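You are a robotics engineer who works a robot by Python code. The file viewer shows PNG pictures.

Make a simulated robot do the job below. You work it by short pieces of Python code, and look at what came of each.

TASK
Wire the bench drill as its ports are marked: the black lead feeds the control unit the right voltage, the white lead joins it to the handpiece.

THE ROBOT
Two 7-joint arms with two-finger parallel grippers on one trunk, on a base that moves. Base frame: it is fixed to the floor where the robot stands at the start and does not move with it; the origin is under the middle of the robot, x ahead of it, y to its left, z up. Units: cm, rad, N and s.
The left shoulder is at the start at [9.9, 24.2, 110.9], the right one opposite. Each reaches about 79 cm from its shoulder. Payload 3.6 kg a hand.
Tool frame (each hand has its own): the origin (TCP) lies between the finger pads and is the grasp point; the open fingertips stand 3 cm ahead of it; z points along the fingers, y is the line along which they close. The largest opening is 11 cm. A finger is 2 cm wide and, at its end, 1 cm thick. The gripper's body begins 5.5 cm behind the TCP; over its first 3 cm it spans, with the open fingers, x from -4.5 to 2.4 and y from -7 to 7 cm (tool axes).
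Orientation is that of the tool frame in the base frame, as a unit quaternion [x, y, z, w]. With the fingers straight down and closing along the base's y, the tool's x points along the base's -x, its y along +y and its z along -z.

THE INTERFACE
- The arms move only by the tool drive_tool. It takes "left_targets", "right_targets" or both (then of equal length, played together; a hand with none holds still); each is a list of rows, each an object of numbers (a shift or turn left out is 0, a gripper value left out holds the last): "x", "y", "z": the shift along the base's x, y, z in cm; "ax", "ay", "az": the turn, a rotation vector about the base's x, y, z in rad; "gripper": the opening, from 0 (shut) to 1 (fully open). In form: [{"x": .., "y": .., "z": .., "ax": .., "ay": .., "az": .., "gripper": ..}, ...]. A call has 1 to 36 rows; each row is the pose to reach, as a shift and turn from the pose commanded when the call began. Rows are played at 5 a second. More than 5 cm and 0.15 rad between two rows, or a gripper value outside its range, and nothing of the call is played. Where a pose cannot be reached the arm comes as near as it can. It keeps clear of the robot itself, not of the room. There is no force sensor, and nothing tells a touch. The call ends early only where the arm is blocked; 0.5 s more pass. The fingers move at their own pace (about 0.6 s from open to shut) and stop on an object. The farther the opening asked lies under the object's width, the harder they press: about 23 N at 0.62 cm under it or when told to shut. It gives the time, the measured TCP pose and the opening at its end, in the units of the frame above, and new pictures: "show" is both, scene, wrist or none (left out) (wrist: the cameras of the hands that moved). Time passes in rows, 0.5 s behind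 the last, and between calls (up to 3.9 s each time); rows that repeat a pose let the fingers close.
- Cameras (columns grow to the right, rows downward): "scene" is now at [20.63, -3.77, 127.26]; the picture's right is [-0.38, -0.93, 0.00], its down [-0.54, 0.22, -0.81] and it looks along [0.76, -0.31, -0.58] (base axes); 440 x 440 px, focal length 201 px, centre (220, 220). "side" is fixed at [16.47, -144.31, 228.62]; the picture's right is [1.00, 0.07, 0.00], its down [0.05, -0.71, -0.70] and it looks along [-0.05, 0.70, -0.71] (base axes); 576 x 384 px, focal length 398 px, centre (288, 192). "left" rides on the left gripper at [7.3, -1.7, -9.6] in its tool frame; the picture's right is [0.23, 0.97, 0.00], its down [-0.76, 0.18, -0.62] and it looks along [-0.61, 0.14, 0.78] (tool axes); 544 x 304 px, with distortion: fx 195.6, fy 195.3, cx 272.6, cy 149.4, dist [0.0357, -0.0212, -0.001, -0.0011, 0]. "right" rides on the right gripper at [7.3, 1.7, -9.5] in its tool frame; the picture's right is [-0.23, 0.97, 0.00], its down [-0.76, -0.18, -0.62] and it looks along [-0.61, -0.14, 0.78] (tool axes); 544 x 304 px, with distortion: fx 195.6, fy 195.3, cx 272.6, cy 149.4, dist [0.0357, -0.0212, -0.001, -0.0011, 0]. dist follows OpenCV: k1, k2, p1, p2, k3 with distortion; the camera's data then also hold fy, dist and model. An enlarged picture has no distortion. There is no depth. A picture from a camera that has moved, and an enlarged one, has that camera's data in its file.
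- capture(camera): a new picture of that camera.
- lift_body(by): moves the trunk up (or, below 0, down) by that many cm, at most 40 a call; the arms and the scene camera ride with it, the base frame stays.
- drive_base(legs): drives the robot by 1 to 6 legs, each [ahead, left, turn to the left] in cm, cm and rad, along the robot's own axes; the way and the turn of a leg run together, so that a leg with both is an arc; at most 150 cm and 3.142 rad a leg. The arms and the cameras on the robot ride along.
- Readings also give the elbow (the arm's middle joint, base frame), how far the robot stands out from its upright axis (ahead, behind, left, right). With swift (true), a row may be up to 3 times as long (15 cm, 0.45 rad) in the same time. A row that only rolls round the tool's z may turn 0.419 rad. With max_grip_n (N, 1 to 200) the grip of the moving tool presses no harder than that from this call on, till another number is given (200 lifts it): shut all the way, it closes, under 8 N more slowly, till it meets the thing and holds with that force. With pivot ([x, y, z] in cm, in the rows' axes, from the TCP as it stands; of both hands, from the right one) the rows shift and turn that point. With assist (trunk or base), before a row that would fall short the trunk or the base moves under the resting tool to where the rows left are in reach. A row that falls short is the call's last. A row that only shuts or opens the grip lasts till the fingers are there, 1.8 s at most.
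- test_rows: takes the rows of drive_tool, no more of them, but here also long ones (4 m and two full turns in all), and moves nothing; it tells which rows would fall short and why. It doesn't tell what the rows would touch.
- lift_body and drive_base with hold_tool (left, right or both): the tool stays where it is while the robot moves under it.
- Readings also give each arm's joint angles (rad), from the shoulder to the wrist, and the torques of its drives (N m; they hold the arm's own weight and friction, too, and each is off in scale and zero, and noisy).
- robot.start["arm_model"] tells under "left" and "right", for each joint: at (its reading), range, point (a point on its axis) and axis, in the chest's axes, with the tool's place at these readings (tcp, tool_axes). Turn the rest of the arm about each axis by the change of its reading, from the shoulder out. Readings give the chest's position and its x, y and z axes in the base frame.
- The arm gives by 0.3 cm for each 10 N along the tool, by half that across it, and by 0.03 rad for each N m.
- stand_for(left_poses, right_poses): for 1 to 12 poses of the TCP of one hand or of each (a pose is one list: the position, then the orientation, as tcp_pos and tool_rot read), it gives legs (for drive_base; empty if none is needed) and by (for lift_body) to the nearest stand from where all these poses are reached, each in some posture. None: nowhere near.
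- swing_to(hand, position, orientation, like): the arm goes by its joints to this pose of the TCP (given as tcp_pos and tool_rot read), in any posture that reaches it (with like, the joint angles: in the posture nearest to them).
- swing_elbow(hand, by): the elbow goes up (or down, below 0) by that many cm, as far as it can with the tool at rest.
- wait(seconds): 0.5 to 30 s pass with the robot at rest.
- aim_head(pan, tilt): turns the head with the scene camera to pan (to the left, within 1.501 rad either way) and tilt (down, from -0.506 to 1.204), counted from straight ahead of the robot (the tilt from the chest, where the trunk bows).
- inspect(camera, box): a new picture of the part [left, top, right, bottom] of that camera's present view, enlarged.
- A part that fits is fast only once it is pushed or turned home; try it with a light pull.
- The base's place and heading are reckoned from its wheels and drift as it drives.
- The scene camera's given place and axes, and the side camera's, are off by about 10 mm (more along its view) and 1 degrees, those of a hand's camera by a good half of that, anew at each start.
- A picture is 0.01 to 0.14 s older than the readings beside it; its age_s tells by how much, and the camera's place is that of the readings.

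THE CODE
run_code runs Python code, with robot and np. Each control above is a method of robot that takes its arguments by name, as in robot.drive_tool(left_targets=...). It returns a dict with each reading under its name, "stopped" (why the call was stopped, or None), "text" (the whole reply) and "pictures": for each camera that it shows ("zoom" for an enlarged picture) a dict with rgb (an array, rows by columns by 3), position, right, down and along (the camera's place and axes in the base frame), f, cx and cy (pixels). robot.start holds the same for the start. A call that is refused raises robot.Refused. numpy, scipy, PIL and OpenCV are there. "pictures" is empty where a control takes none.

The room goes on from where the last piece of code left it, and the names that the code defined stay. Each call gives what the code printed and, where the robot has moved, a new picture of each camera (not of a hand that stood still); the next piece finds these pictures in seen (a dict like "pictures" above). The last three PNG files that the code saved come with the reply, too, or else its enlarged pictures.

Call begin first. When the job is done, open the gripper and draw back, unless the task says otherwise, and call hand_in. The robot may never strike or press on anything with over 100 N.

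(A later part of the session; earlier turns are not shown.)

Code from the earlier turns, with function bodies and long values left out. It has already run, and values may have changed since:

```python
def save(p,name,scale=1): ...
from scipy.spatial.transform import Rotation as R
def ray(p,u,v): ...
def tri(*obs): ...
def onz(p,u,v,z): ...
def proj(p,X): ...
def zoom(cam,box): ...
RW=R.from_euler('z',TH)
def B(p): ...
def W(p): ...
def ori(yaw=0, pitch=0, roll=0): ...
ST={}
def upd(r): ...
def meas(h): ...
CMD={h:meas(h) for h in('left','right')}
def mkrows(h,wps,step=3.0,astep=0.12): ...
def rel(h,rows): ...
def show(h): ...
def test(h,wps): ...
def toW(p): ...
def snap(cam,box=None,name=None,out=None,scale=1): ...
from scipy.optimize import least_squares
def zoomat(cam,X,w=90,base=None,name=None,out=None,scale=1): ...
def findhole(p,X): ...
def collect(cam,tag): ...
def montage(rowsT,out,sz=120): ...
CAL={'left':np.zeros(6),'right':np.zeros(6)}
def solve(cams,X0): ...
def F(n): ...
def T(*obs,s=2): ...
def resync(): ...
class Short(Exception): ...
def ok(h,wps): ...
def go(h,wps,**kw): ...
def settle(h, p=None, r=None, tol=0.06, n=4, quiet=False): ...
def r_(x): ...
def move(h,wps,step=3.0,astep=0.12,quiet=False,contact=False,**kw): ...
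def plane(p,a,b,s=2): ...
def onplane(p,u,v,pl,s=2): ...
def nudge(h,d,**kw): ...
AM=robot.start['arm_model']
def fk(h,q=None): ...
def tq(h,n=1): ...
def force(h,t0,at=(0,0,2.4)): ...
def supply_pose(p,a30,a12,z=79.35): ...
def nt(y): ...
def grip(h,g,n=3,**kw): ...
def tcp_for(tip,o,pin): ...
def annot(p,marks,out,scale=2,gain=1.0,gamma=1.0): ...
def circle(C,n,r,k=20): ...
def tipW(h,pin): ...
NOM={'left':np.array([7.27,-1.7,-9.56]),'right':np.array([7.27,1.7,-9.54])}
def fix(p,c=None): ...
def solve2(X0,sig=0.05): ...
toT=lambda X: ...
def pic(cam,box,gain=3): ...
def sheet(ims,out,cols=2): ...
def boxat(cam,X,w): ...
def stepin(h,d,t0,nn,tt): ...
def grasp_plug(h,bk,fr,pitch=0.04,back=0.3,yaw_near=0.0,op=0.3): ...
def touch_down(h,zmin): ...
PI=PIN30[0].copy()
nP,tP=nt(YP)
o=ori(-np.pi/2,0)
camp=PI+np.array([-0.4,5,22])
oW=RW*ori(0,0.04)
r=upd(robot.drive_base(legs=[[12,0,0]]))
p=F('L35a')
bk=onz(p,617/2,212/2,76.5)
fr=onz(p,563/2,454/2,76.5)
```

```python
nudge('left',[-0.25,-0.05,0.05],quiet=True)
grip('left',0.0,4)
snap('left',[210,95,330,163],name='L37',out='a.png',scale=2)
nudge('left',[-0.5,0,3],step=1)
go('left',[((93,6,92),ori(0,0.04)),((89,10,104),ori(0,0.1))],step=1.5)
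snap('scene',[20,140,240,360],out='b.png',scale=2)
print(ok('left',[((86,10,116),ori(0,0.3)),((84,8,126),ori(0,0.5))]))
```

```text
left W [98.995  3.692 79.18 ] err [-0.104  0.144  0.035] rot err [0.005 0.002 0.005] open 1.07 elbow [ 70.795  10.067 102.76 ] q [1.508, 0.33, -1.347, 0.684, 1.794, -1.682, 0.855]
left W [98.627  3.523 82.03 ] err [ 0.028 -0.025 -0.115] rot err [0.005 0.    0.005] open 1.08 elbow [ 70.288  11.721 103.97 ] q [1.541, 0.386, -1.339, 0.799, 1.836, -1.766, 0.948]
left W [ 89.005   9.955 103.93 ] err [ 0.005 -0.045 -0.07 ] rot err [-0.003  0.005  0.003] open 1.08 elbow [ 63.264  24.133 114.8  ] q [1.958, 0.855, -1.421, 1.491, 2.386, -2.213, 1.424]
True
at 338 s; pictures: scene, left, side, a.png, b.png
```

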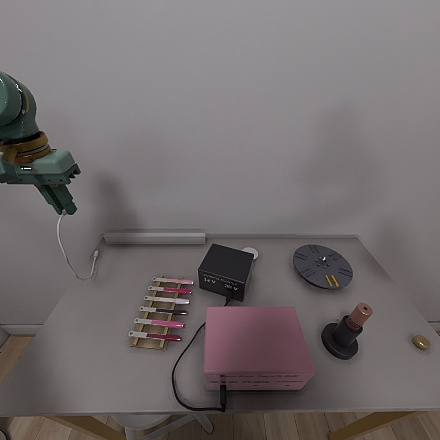

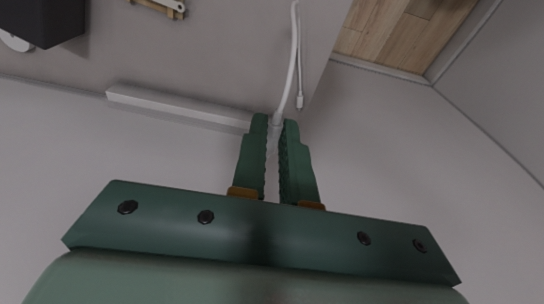

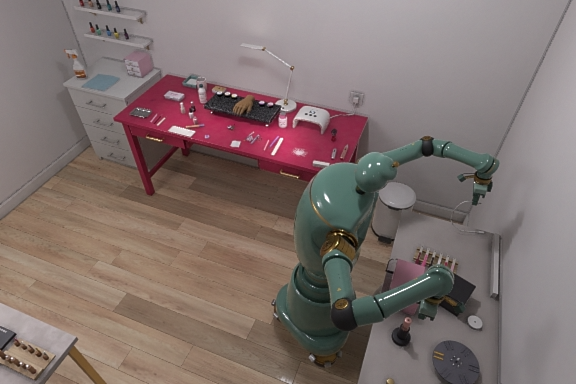

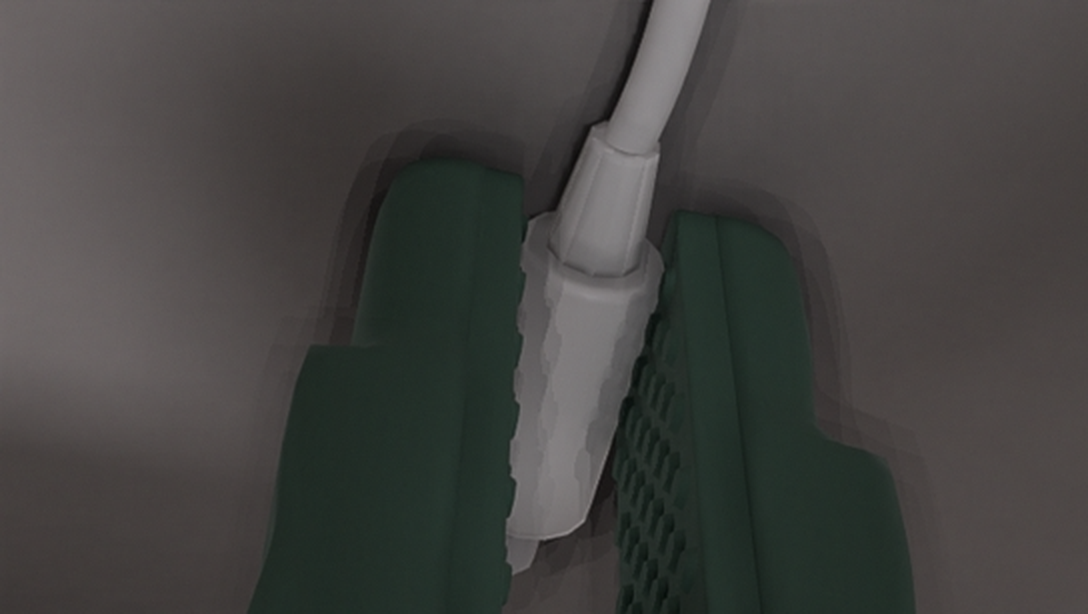

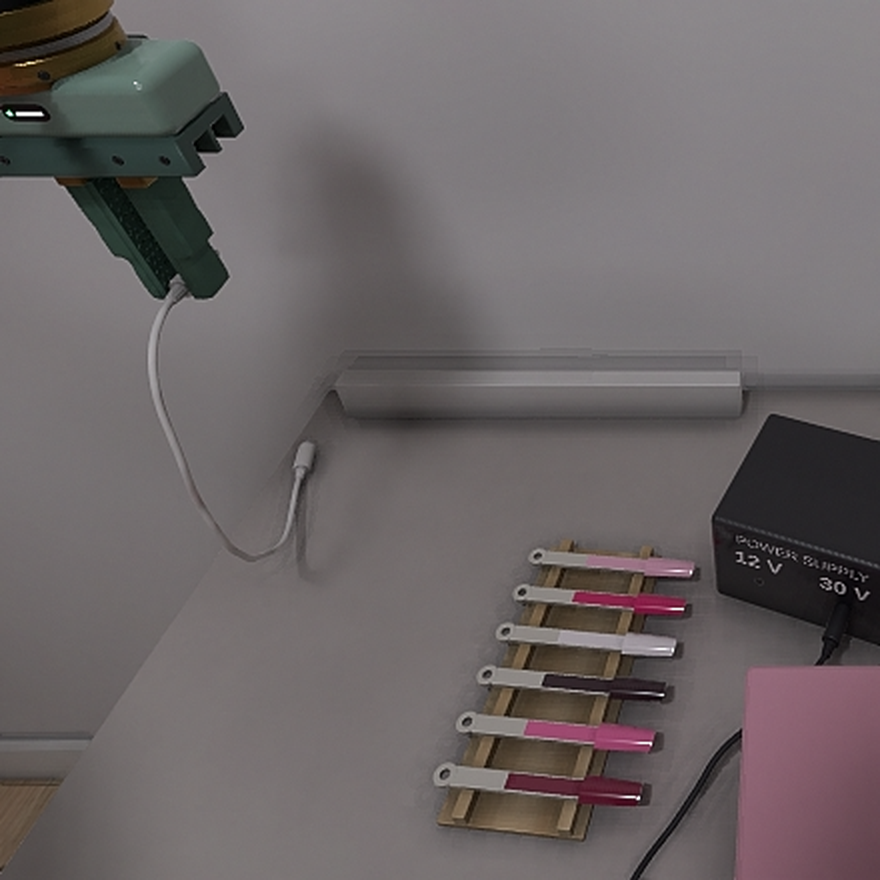

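```python
go('left',[((89,11,116),ori(0,0.35)),((85,8,127),ori(0,0.7))],step=1.5);upd(robot.wait(seconds=2))
snap('side',[420,120,540,260],out='b.png',scale=2)
snap('left',[210,95,330,163],name='L38',out='a.png',scale=2)
```

```text
left W [ 85.068   7.98  126.87 ] err [ 0.068 -0.02  -0.13 ] rot err [0.001 0.001 0.002] open 1.08 elbow [ 59.193  25.158 122.54 ] q [2.302, 0.892, -1.216, 1.686, 2.276, -2.238, 1.559]
at 345 s; pictures: scene, left, side, b.png, a.png
```

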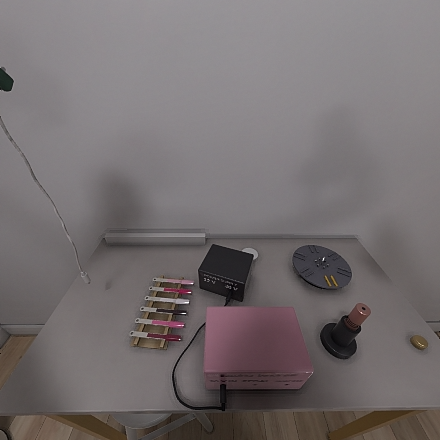

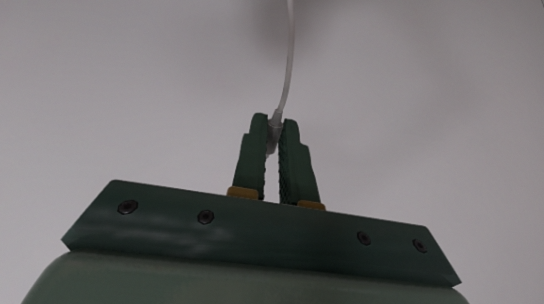

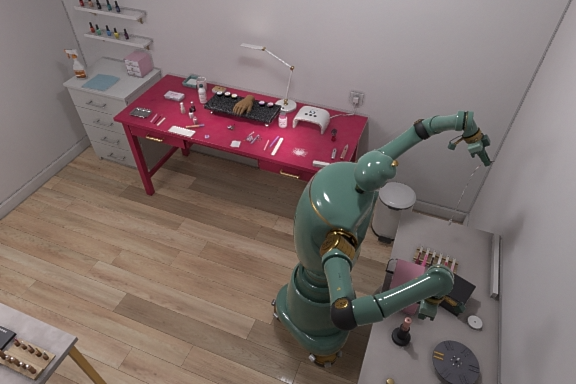

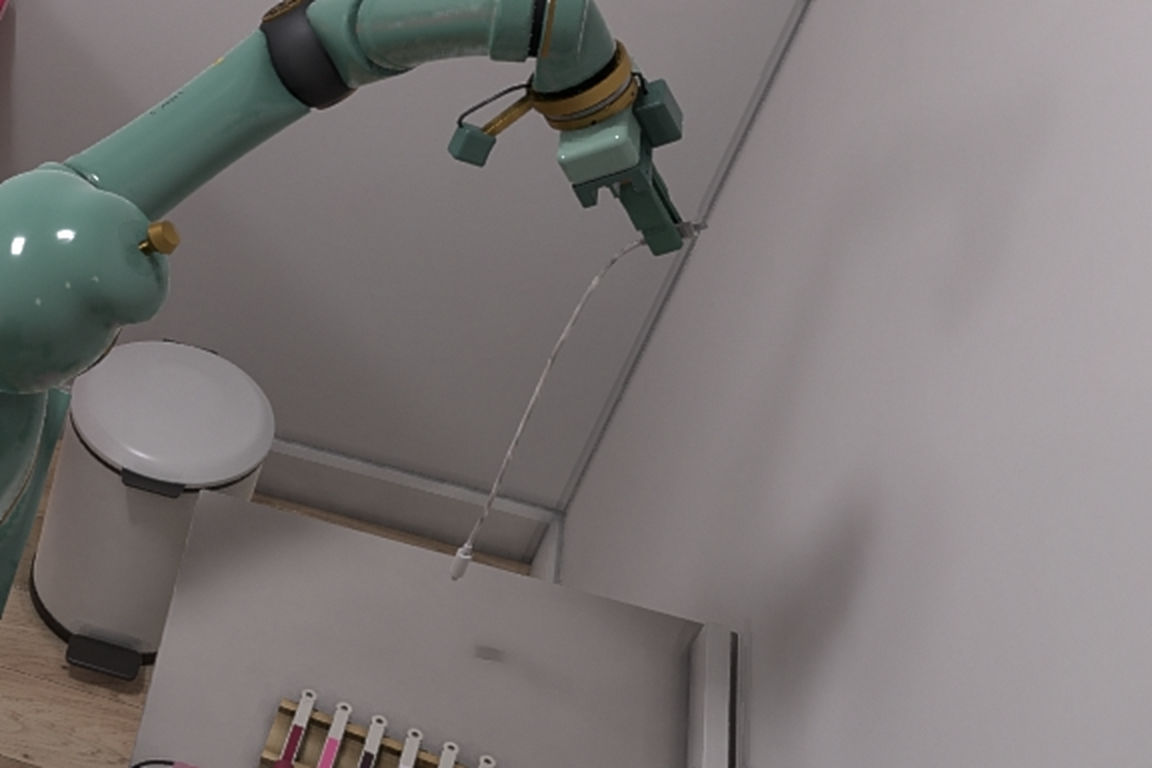

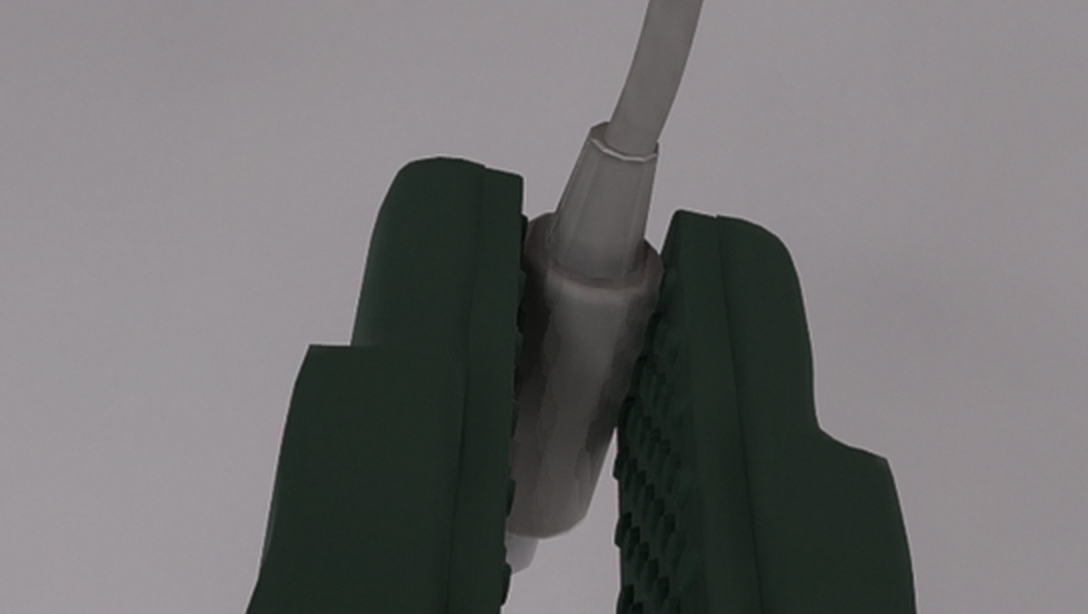

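```python
go('left',[((85,4,137),ori(0,1.1))],step=1.5)
r=upd(robot.drive_base(legs=[[-16,-8,0]]));print(r['stopped'],r['robot x, y, heading']);upd(robot.wait(seconds=1));resync();show('left');show('right')
oH=ori(-np.pi+0.4,-np.pi/2);print(oH.as_matrix())
print(ok('right',[((64,-62,108),ori(-np.pi+0.2,-0.8)),((66,-56,102),oH)]))
print(ok('left',[((71,-30,138),ori(-0.4,1.1))]))
```

```text
left W [ 84.921   3.931 136.94 ] err [-0.079 -0.069 -0.06 ] rot err [ 0.001 -0.001  0.003] open 1.08 elbow [ 60.416  23.002 125.   ] q [2.353, 0.782, -1.086, 1.705, 1.923, -2.093, 1.517]
None [6.26, -32.76, -0.271]
left W [ 69.165  -3.731 136.95 ] err [0. 0. 0.] rot err [0. 0. 0.] open 1.08 elbow [ 44.385  15.427 124.94 ] q [2.353, 0.782, -1.084, 1.703, 1.923, -2.093, 1.515]
right W [ 58.09  -66.028 110.15 ] err [0. 0. 0.] rot err [0. 0. 0.] open 0.0 elbow [ 35.41  -81.602 120.68 ] q [2.658, 1.206, -2.005, 1.915, -2.014, 2.314, -0.15]
[[ 0.     0.389  0.921]
 [ 0.    -0.921  0.389]
 [ 1.     0.    -0.   ]]
TEST right hand would fall short: row 7, 8 (row 7: joint 3, 4, 5 at its end (1 is at the shoulder); short by 1.1 cm and 0.105 rad; another posture of the arm reaches the last pose; with assist the robot looks for a place from which the rows are in reach)
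False
True
at 350 s; pictures: scene, right, left, side
```

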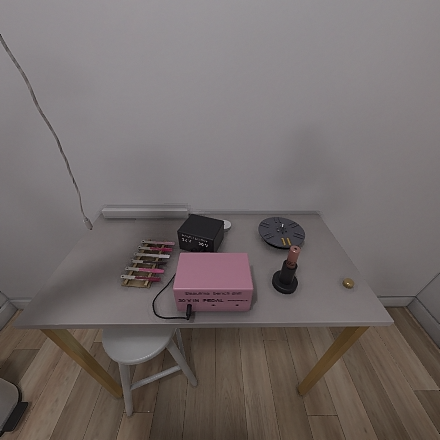

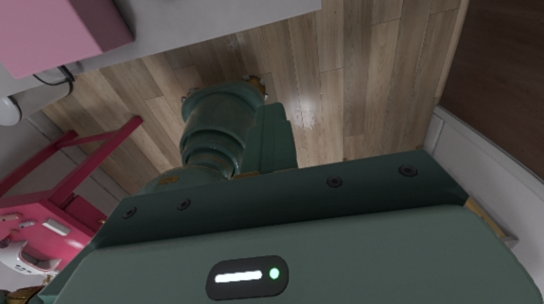

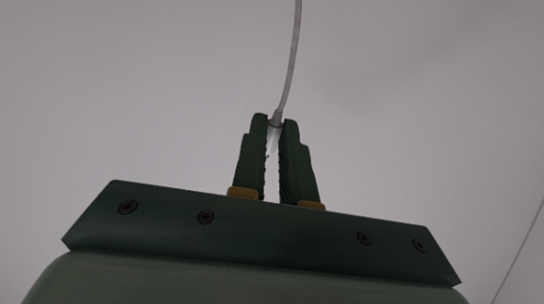

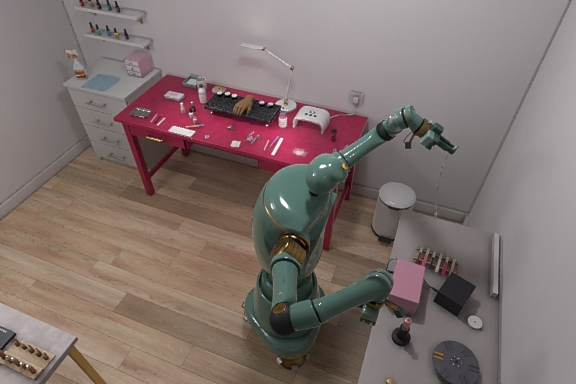

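```python
def fkR(h,q):
    m=AM[h];dq=np.array(q)-np.array(m['at']);Rr=R.identity();tt=np.zeros(3);pts=[]
    for i in range(7):
        p=Rr.apply(m['point'][i])+tt;a=Rr.apply(m['axis'][i]);a/=np.linalg.norm(a);pts.append(p)
        Ri=R.from_rotvec(a*dq[i]);Rr=Ri*Rr;tt=Ri.apply(tt-p)+p
    Cx=R.from_matrix(np.array(ST['chest axes']).T);cp=W(np.array(ST['chest position']));G=RW.inv()*Cx
    return G.apply(Rr.apply(m['tcp'])+tt)+cp,G*Rr*R.from_matrix(np.array(m['tool_axes']).T),[G.apply(p)+cp for p in pts]
x=fkR('right',ST['right_joint angles']);print(x[0],(x[1]*meas('right')[1].inv()).as_rotvec())
def ik(h,p,r,q0,ez=None):
    lo,hi=np.array(AM[h]['range']).T
    def res(q):
        a,b,pts=fkR(h,q);o=list(a-p)+list(20*(b*r.inv()).as_rotvec())
        o.append(0.3*(pts[3][2]-ez) if ez is not None else 0);return np.array(o)
    s=least_squares(res,np.clip(q0,lo+1e-3,hi-1e-3),bounds=(lo,hi),max_nfev=60)
    return s.x,np.linalg.norm(s.fun[:6]),fkR(h,s.x)[2]
for yw in(0.0,0.4,0.8):
  o=ori(-np.pi+yw,-np.pi/2)
  for name,p in(('ins',np.array([72.2,-51,92.5])-o.apply([0,0,2.4])),('grasp',np.array([70,-35,99])-o.apply([0,0,2.4]))):
    for ez in(92,102):
      for q0 in([1,0.7,-1,1.8,0,0.7,0],[1,0.7,-1,1.8,2,-0.7,0],[1,0.7,-1,1.8,-2,0.7,0]):
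        q,e,pts=ik('right',p,o,np.array(q0,float),ez)
        if e<0.1: print(yw,name,ez,np.round(q,2),'elbow',np.round(pts[3]))
```

```text
[ 57.886 -65.991 110.161] [ 0.    -0.001  0.002]
0.0 ins 92 [ 0.67  0.88 -0.99  2.23 -0.32 -1.32 -1.3 ] elbow [ 36. -76.  92.]
0.0 ins 92 [ 0.67  0.88 -0.99  2.23  2.08  1.32  1.11] elbow [ 36. -76.  92.]
0.0 ins 102 [ 1.36  0.96 -1.8   2.23 -0.11 -1.68 -0.78] elbow [ 44. -77. 102.]
0.0 ins 102 [ 1.36  0.96 -1.8   2.23  2.01  1.68  1.35] elbow [ 44. -77. 102.]
0.0 grasp 92 [ 1.08  0.4  -1.34  2.21  0.06 -2.01 -1.2 ] elbow [ 48. -63.  92.]
0.0 grasp 92 [ 1.08  0.4  -1.34  2.21  1.86  2.01  0.6 ] elbow [ 48. -63.  92.]
0.0 grasp 102 [ 1.5   0.41 -1.74  2.21  0.49 -2.33 -0.64] elbow [ 54. -63. 102.]
0.0 grasp 102 [ 1.5   0.41 -1.74  2.21  1.91  2.33  0.78] elbow [ 54. -63. 102.]
0.4 ins 92 [ 0.35  0.94 -0.52  2.16 -0.39 -0.45 -1.68] elbow [ 30. -78.  92.]
0.4 ins 92 [ 0.35  0.94 -0.52  2.16  2.53  0.45  1.24] elbow [ 30. -78.  92.]
0.4 ins 102 [ 1.08  1.19 -1.44  2.16 -0.68 -0.8  -0.9 ] elbow [ 36. -81. 102.]
0.4 ins 102 [ 1.08  1.19 -1.44  2.16  2.04  0.8   1.82] elbow [ 36. -81. 102.]
0.4 grasp 92 [ 0.94  0.66 -1.13  2.31 -0.08 -1.22 -1.59] elbow [ 43. -71.  92.]
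0.4 grasp 92 [ 0.94  0.66 -1.13  2.31  2.39  1.22  0.88] elbow [ 43. -71.  92.]
0.4 grasp 102 [ 1.44  0.73 -1.67  2.31 -0.03 -1.44 -1.09] elbow [ 49. -72. 102.]
0.4 grasp 102 [ 1.44  0.73 -1.67  2.31  2.28  1.44  1.23] elbow [ 49. -72. 102.]
0.8 ins 92 [ 0.36  0.92 -0.34  1.92 -0.99  0.37 -1.41] elbow [ 31. -78.  92.]
0.8 ins 92 [ 0.36  0.92 -0.34  1.92  2.34 -0.37  1.92] elbow [ 31. -78.  92.]
0.8 ins 92 [ 0.36  0.92 -0.34  1.92 -0.99  0.37 -1.41] elbow [ 31. -78.  92.]
0.8 ins 102 [ 0.95  1.23 -1.19  1.92  0.77  0.36 -2.94] elbow [ 35. -82. 102.]
0.8 ins 102 [ 0.95  1.23 -1.19  1.92 -2.19 -0.36  0.38] elbow [ 35. -82. 102.]
0.8 grasp 92 [ 0.79  0.78 -0.83  2.2   0.34 -0.47 -2.3 ] elbow [ 40. -74.  92.]
0.8 grasp 102 [ 1.33  0.94 -1.48  2.2  -0.37 -0.55 -1.29] elbow [ 44. -77. 102.]
0.8 grasp 102 [ 1.33  0.94 -1.48  2.2   2.49  0.55  1.58] elbow [ 44. -77. 102.]
at 350 s; pictures: none, as the robot has not moved
```

```python
oH=ori(-np.pi+0.3,-np.pi/2)
nudge('right',[0,0,5])
pT=np.array([68,-62,114.])
q,e,pts=ik('right',pT,oH,np.array([1.1,1.1,-1.5,2.17,-0.5,-1.0,-0.9]),108);print(q,e,pts[3])
r=upd(robot.swing_to(hand='right',position=B(pT).tolist(),orientation=(RW*oH).as_quat().tolist(),like=q.tolist()));print(r['stopped']);upd(robot.wait(seconds=0.5));CMD['right']=(pT,oH);show('right')
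go('right',[((62,-53,101),oH,0.55)]);upd(robot.wait(seconds=0.5))
snap('right',name='R9',out='a.png',scale=2)
zoomat('right',[72.2,-51,90.4],90,name='R9a',out='b.png',scale=2)
```

```text
right W [ 57.866 -66.009 115.12 ] err [-0.224  0.019 -0.03 ] rot err [0. 0. 0.] open 0.0 elbow [ 35.418 -80.726 123.4  ] q [2.766, 1.131, -2.025, 1.803, -2.035, 2.459, -0.284]
[ 2.954  1.672 -2.566  2.356  0.553 -0.555 -1.831] 0.12504279336240998 [ 27.031 -84.825 108.621]
None
right W [ 68.163 -61.945 113.94 ] err [ 0.163  0.055 -0.06 ] rot err [-0.001 -0.002  0.001] open 0.0 elbow [ 26.834 -84.922 110.82 ] q [1.951, 1.621, -1.597, 2.36, 0.417, -0.529, -1.656]
TEST right hand would fall short: row 2, 3 (row 2: joint 4 at its end (1 is at the shoulder); short by 3.8 cm and 0.0 rad; the last pose is in reach with the trunk moved by 5.0 cm; with assist the robot looks for a place from which the rows are in reach)
Traceback (most recent call last):
  File "code76", line 7, in <module>
    go('right',[((62,-53,101),oH,0.55)]);upd(robot.wait(seconds=0.5))
    ~~^^^^^^^^^^^^^^^^^^^^^^^^^^^^^^^^^^
  File "code22", line 12, in go
    if not ok(h,wps): raise Short('test failed')
                      ^^^^^^^^^^^^^^^^^^^^^^^^^^
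Short: test failed
at 359 s; pictures: scene, right, side
```

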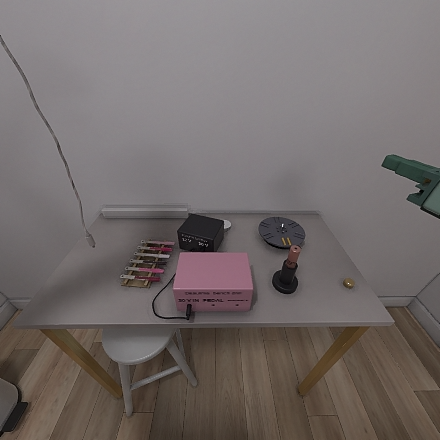

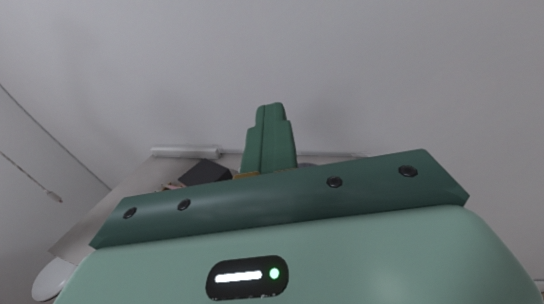

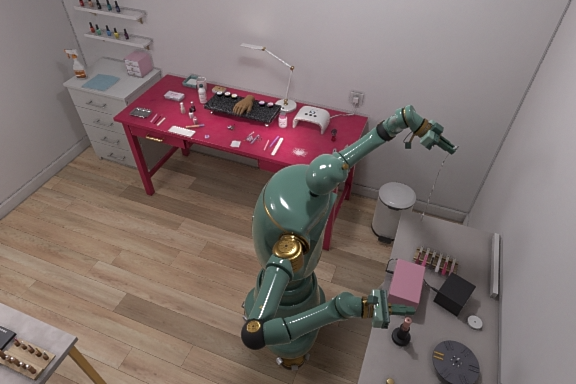

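```python
go('right',[((70,-57,101),oH,0.55),((66,-55,95),oH)],step=2);upd(robot.wait(seconds=0.5))
snap('right',name='R9',out='a.png',scale=2)
zoomat('right',[72.2,-51,90.4],90,name='R9a',out='b.png',scale=2)
go('right',[((72,-53,101),ori(-np.pi+0.3,-1.1))],step=2);upd(robot.wait(seconds=0.5))
zoomat('right',[72.2,-51,90.4],90,name='R10a',out='c.png',scale=2)
```

```text
right W [ 65.876 -55.111  95.01 ] err [-0.124 -0.111  0.01 ] rot err [-0.003 -0.001 -0.003] open 6.11 elbow [ 34.452 -83.771 107.06 ] q [1.494, 1.351, -1.911, 2.368, -0.567, -1.051, -0.801]
right W [ 72.106 -52.966 100.53 ] err [ 0.106  0.034 -0.47 ] rot err [-0.002 -0.002 -0.   ] open 6.11 elbow [ 39.377 -81.429 113.35 ] q [2.014, 1.196, -1.871, 2.269, 0.787, -0.939, -1.625]
at 365 s; pictures: scene, right, side, a.png, b.png, c.png
```

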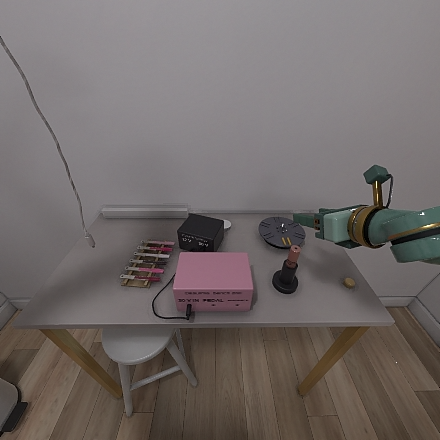

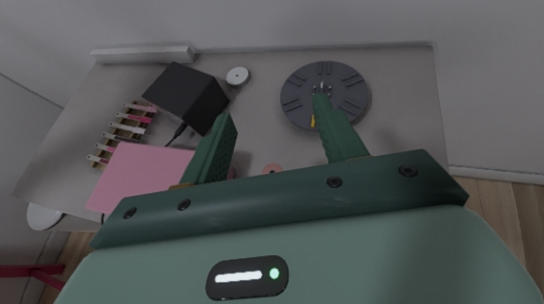

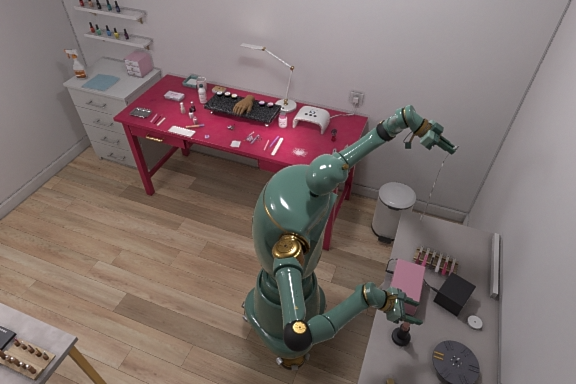

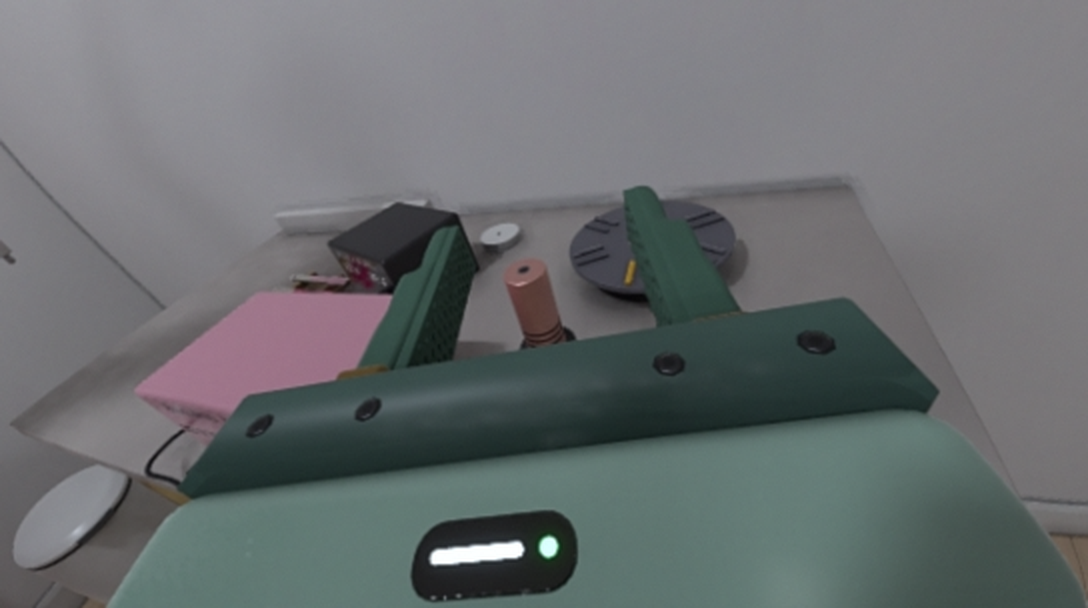

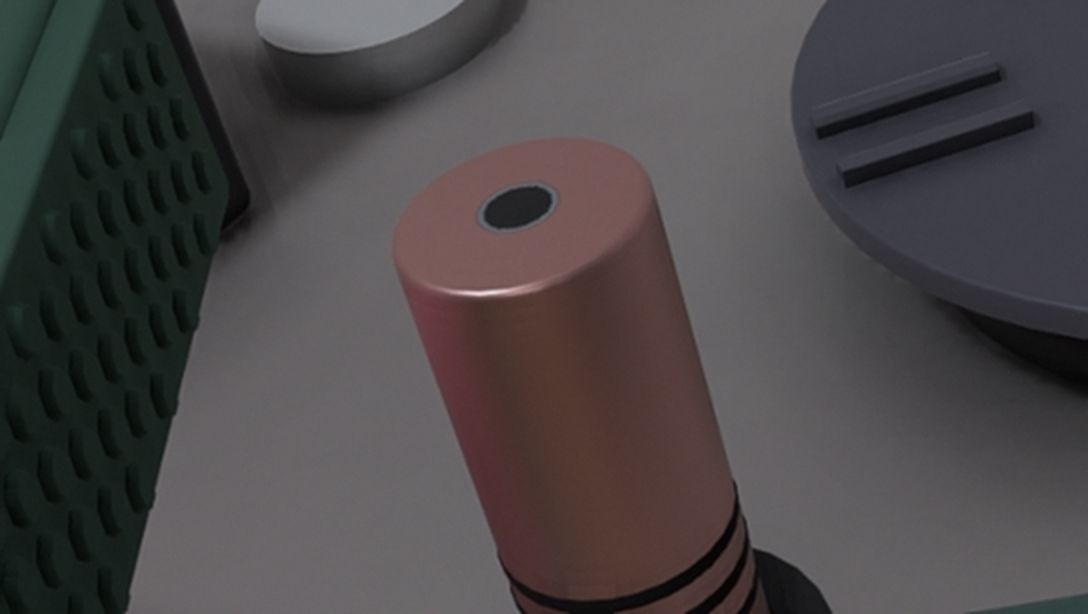

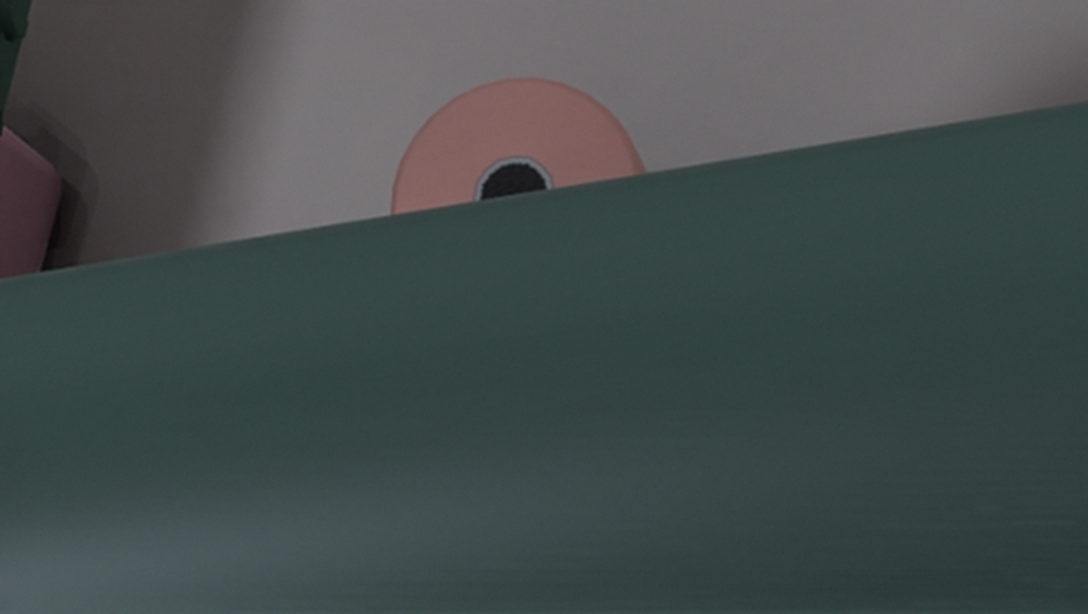

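```python
HPt=T(('R9a',518,207),('R10a',514,193));print(HPt);HP=HPt[0]
go('right',[((68,-52,101),oH)],step=2)
def smooth(h,p1,r1,n=36):
    p0,r0=CMD[h];dv=(r1*r0.inv()).as_rotvec();w=[]
    for i in range(1,n+1):
        s=i/n;s=s*s*(3-2*s);w.append((p0+(np.array(p1)-p0)*s,R.from_rotvec(dv*s)*r0))
    return move(h,w,step=4.9,astep=0.149)
smooth('left',(76,-33,137.5),ori(-0.45,1.1))
upd(robot.wait(seconds=15))
ims=[]
for i in range(6):
    upd(robot.wait(seconds=0.5));ims.append(pic('right',[60,20,300,154],1.2))
sheet(ims,'a.png')
```

```text
(array([ 72.558, -50.754,  90.52 ]), [0.01, 0.01])
right W [ 68.008 -51.959 100.79 ] err [ 0.008  0.041 -0.21 ] rot err [ 0.    -0.    -0.003] open 6.11 elbow [ 37.033 -82.686 107.98 ] q [1.6, 1.281, -1.777, 2.428, -0.213, -1.07, -1.019]
left W [ 76.017 -33.06  137.51 ] err [ 0.017 -0.06   0.01 ] rot err [ 0.001 -0.002  0.001] open 1.08 elbow [ 51.924  -5.723 126.95 ] q [2.297, 0.058, -1.03, 1.105, 1.627, -1.679, 1.126]
at 392 s; pictures: scene, right, left, side, a.png
```

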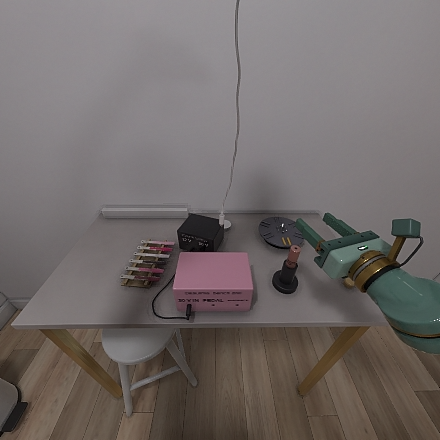

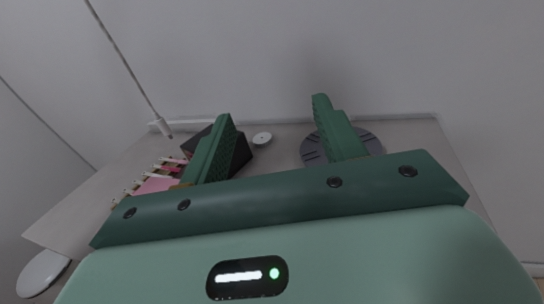

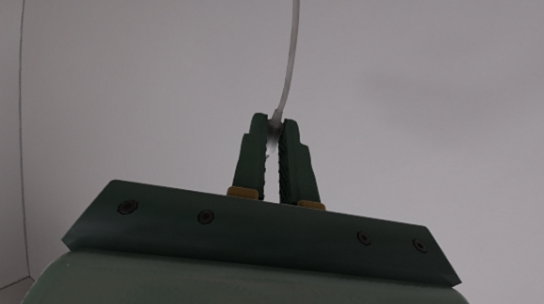

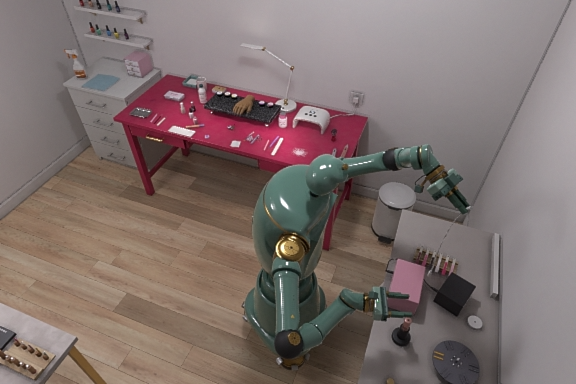

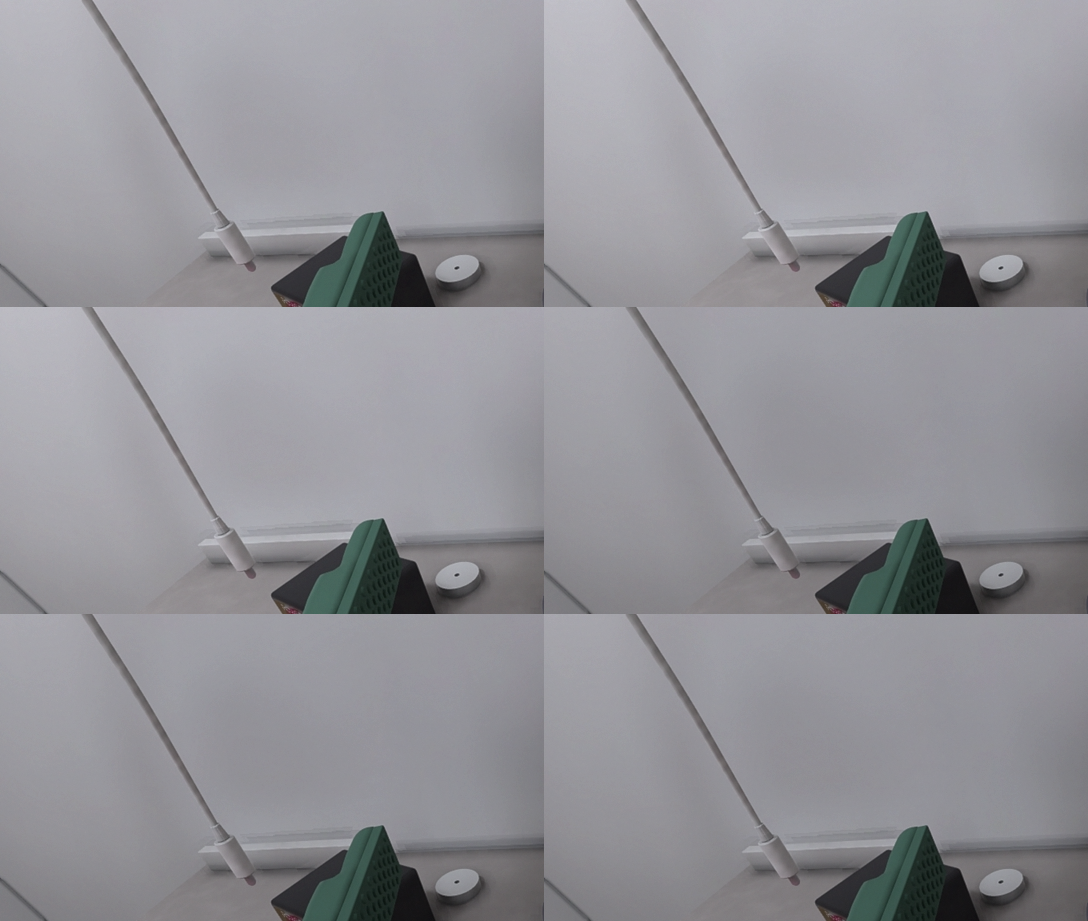

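```python
p=snap('right',[118,102,208,153],name='R11');annot(p,[],'a.png',gain=1.3)
p=snap('scene',[185,180,259,254],name='S11');annot(p,[],'b.png',gain=1.5)
```

```text
at 392 s; pictures: a.png, b.png
```

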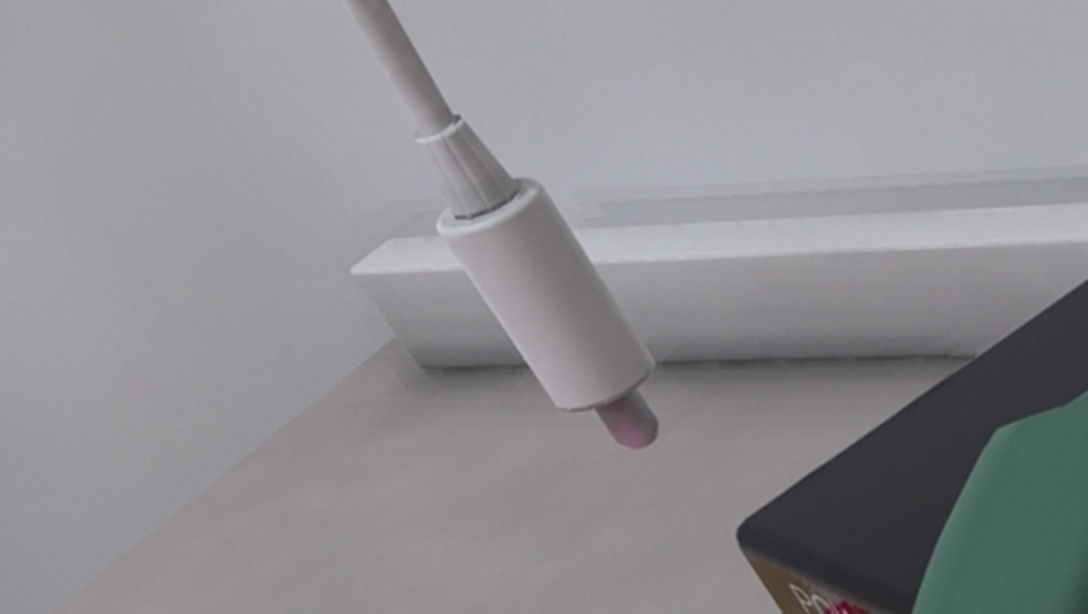

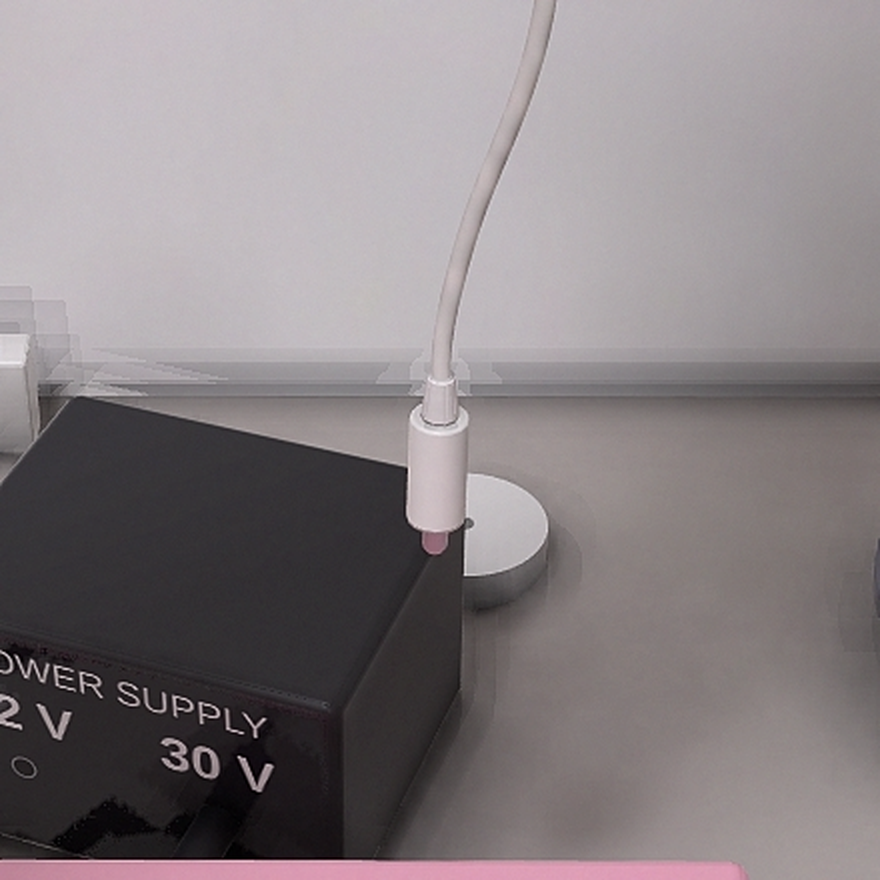

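```python
a=T(('R11',437,127),('S11',441,379));b=T(('R11',645,445),('S11',434,553));print(a,b,(b[0]-a[0]),np.linalg.norm(b[0]-a[0]))
mid=(a[0]+b[0])/2
oH2=ori(-np.pi+0.45,-np.pi/2)
pre=mid-oH2.apply([0,0,7.5]);print(pre)
go('right',[(pre,oH2,0.5)],step=2);upd(robot.wait(seconds=0.5))
p=zoomat('right',mid,90,name='R12');annot(p,[],'a.png',gain=1.3)
snap('right',out='b.png',scale=2)
```

```text
(array([ 77.8  , -29.759,  98.179]), [0.17, 0.17]) (array([ 77.914, -29.617,  93.279]), [0.08, 0.08]) [ 0.113  0.142 -4.901] 4.904172456696127
[ 71.104 -32.95   95.729]
right W [ 70.953 -32.893  95.8  ] err [-0.15   0.058  0.071] rot err [ 0.001  0.002 -0.001] open 5.5 elbow [ 51.227 -69.229 102.24 ] q [1.489, 0.618, -1.768, 2.117, -0.126, -1.33, -0.997]
at 396 s; pictures: scene, right, side, a.png, b.png
```

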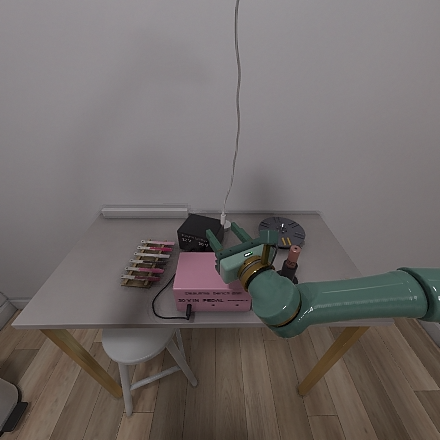

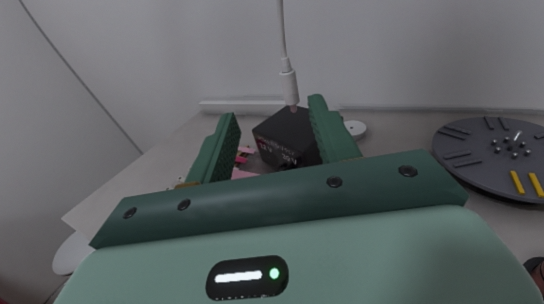

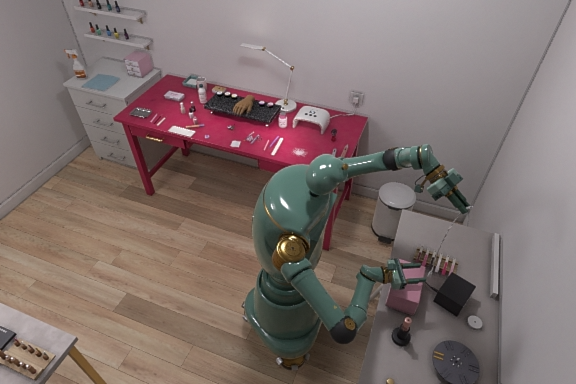

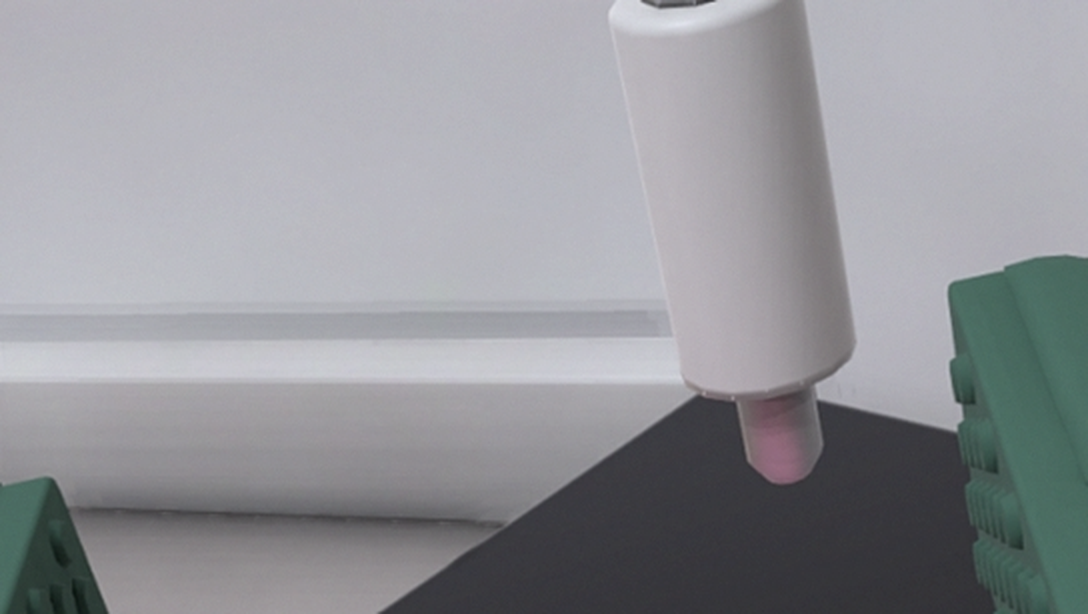

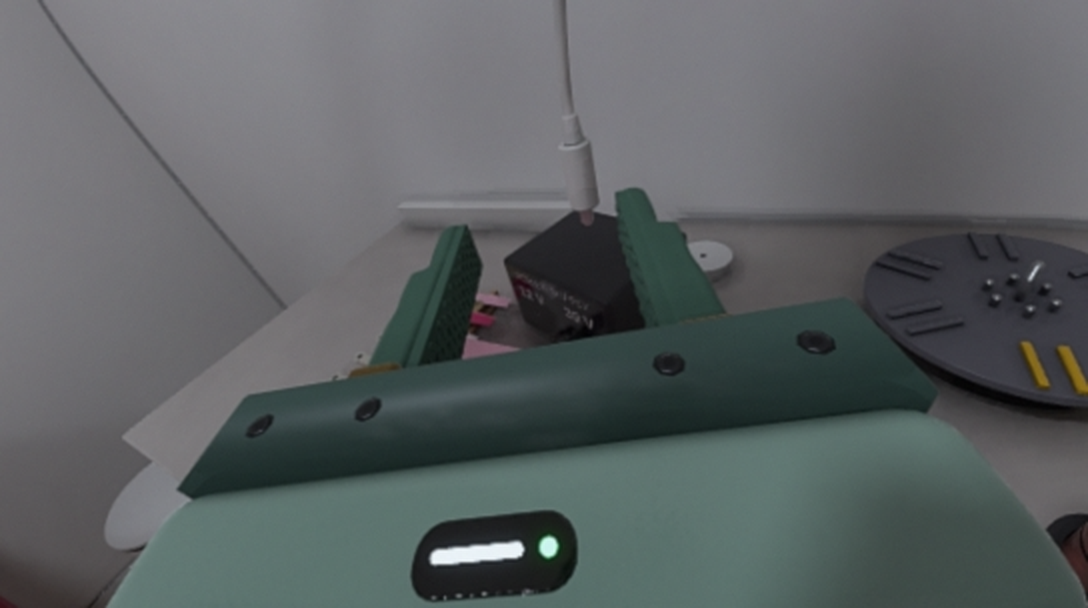

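```python
p=snap('right',[230,50,350,118],name='R12b');annot(p,[],'a.png',gain=1.3)
b=T(('R11',643,442),('R12',787,477));c=T(('R11',604,383),('R12',768,361));print(b,c)
```

```text
(array([ 76.04 , -32.289,  94.791]), [0.04, 0.04]) (array([ 76.036, -32.304,  95.69 ]), [0.03, 0.03])
at 396 s; pictures: a.png
```

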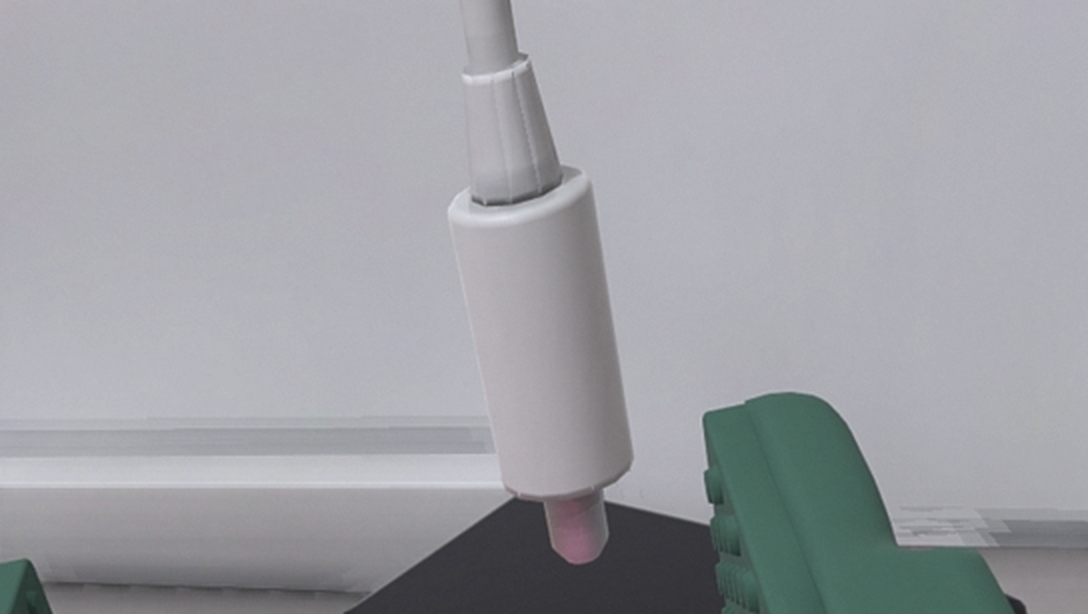

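```python
a=T(('R11',437,127),('R12b',495,66));b=T(('R11',643,442),('R12b',582,557));bb=T(('R11',488,204),('R12b',519,193));c=T(('R11',604,383),('R12b',569,470))
print(a,bb,c,b);axp=(b[0]-a[0]);print(np.linalg.norm(axp));axp/=np.linalg.norm(axp);print(axp)
ctr=(bb[0]+c[0])/2
xT=-axp;zT=oH2.apply([0,0,1]);zT=zT-xT*(zT@xT);zT/=np.linalg.norm(zT);oG=R.from_matrix(np.array([xT,np.cross(zT,xT),zT]).T)
tg=ctr-oG.apply([-0.3,0,2.3]);print(tg)
off=CMD['right'][0]-meas('right')[0]
go('right',[(tg-oG.apply([0,0,3])+off,oG,0.35),(tg+off,oG)],step=1)
settle('right',tg,oG,tol=0.15)
p=snap('right',[215,80,335,148],name='R13');q=fix(p);tp,tr=q['tool']
annot(p,[(tp+tr.apply([1.0,0,2.3]),'red'),(tp+tr.apply([-1.6,0,2.3]),'red'),(tp+tr.apply([-2.5,0,2.3]),'lime')],'a.png',gain=1.3)
snap('side',[370,250,450,320],out='b.png',scale=2)
```

```text
(array([ 76.101, -32.278,  99.179]), [0.03, 0.03]) (array([ 76.082, -32.298,  98.185]), [0.03, 0.03]) (array([ 76.013, -32.338,  95.712]), [0.03, 0.03]) (array([ 76.033, -32.303,  94.807]), [0.03, 0.03])
4.37314668088159
[-0.016 -0.006 -1.   ]
[ 73.981 -33.317  97.287]
right W [ 74.128 -33.187  97.04 ] err [-0.001  0.178 -0.186] rot err [-0.001 -0.005 -0.003] open 3.89 elbow [ 52.006 -69.151 104.35 ] q [1.569, 0.614, -1.773, 2.042, -0.087, -1.23, -1.004]
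settled [ 74.057 -33.374  97.32 ] err [ 0.076 -0.057  0.033] [-0.002 -0.002 -0.   ] cmd off [ 0.    -0.039  0.125]
at 400 s; pictures: scene, right, side, a.png, b.png
```

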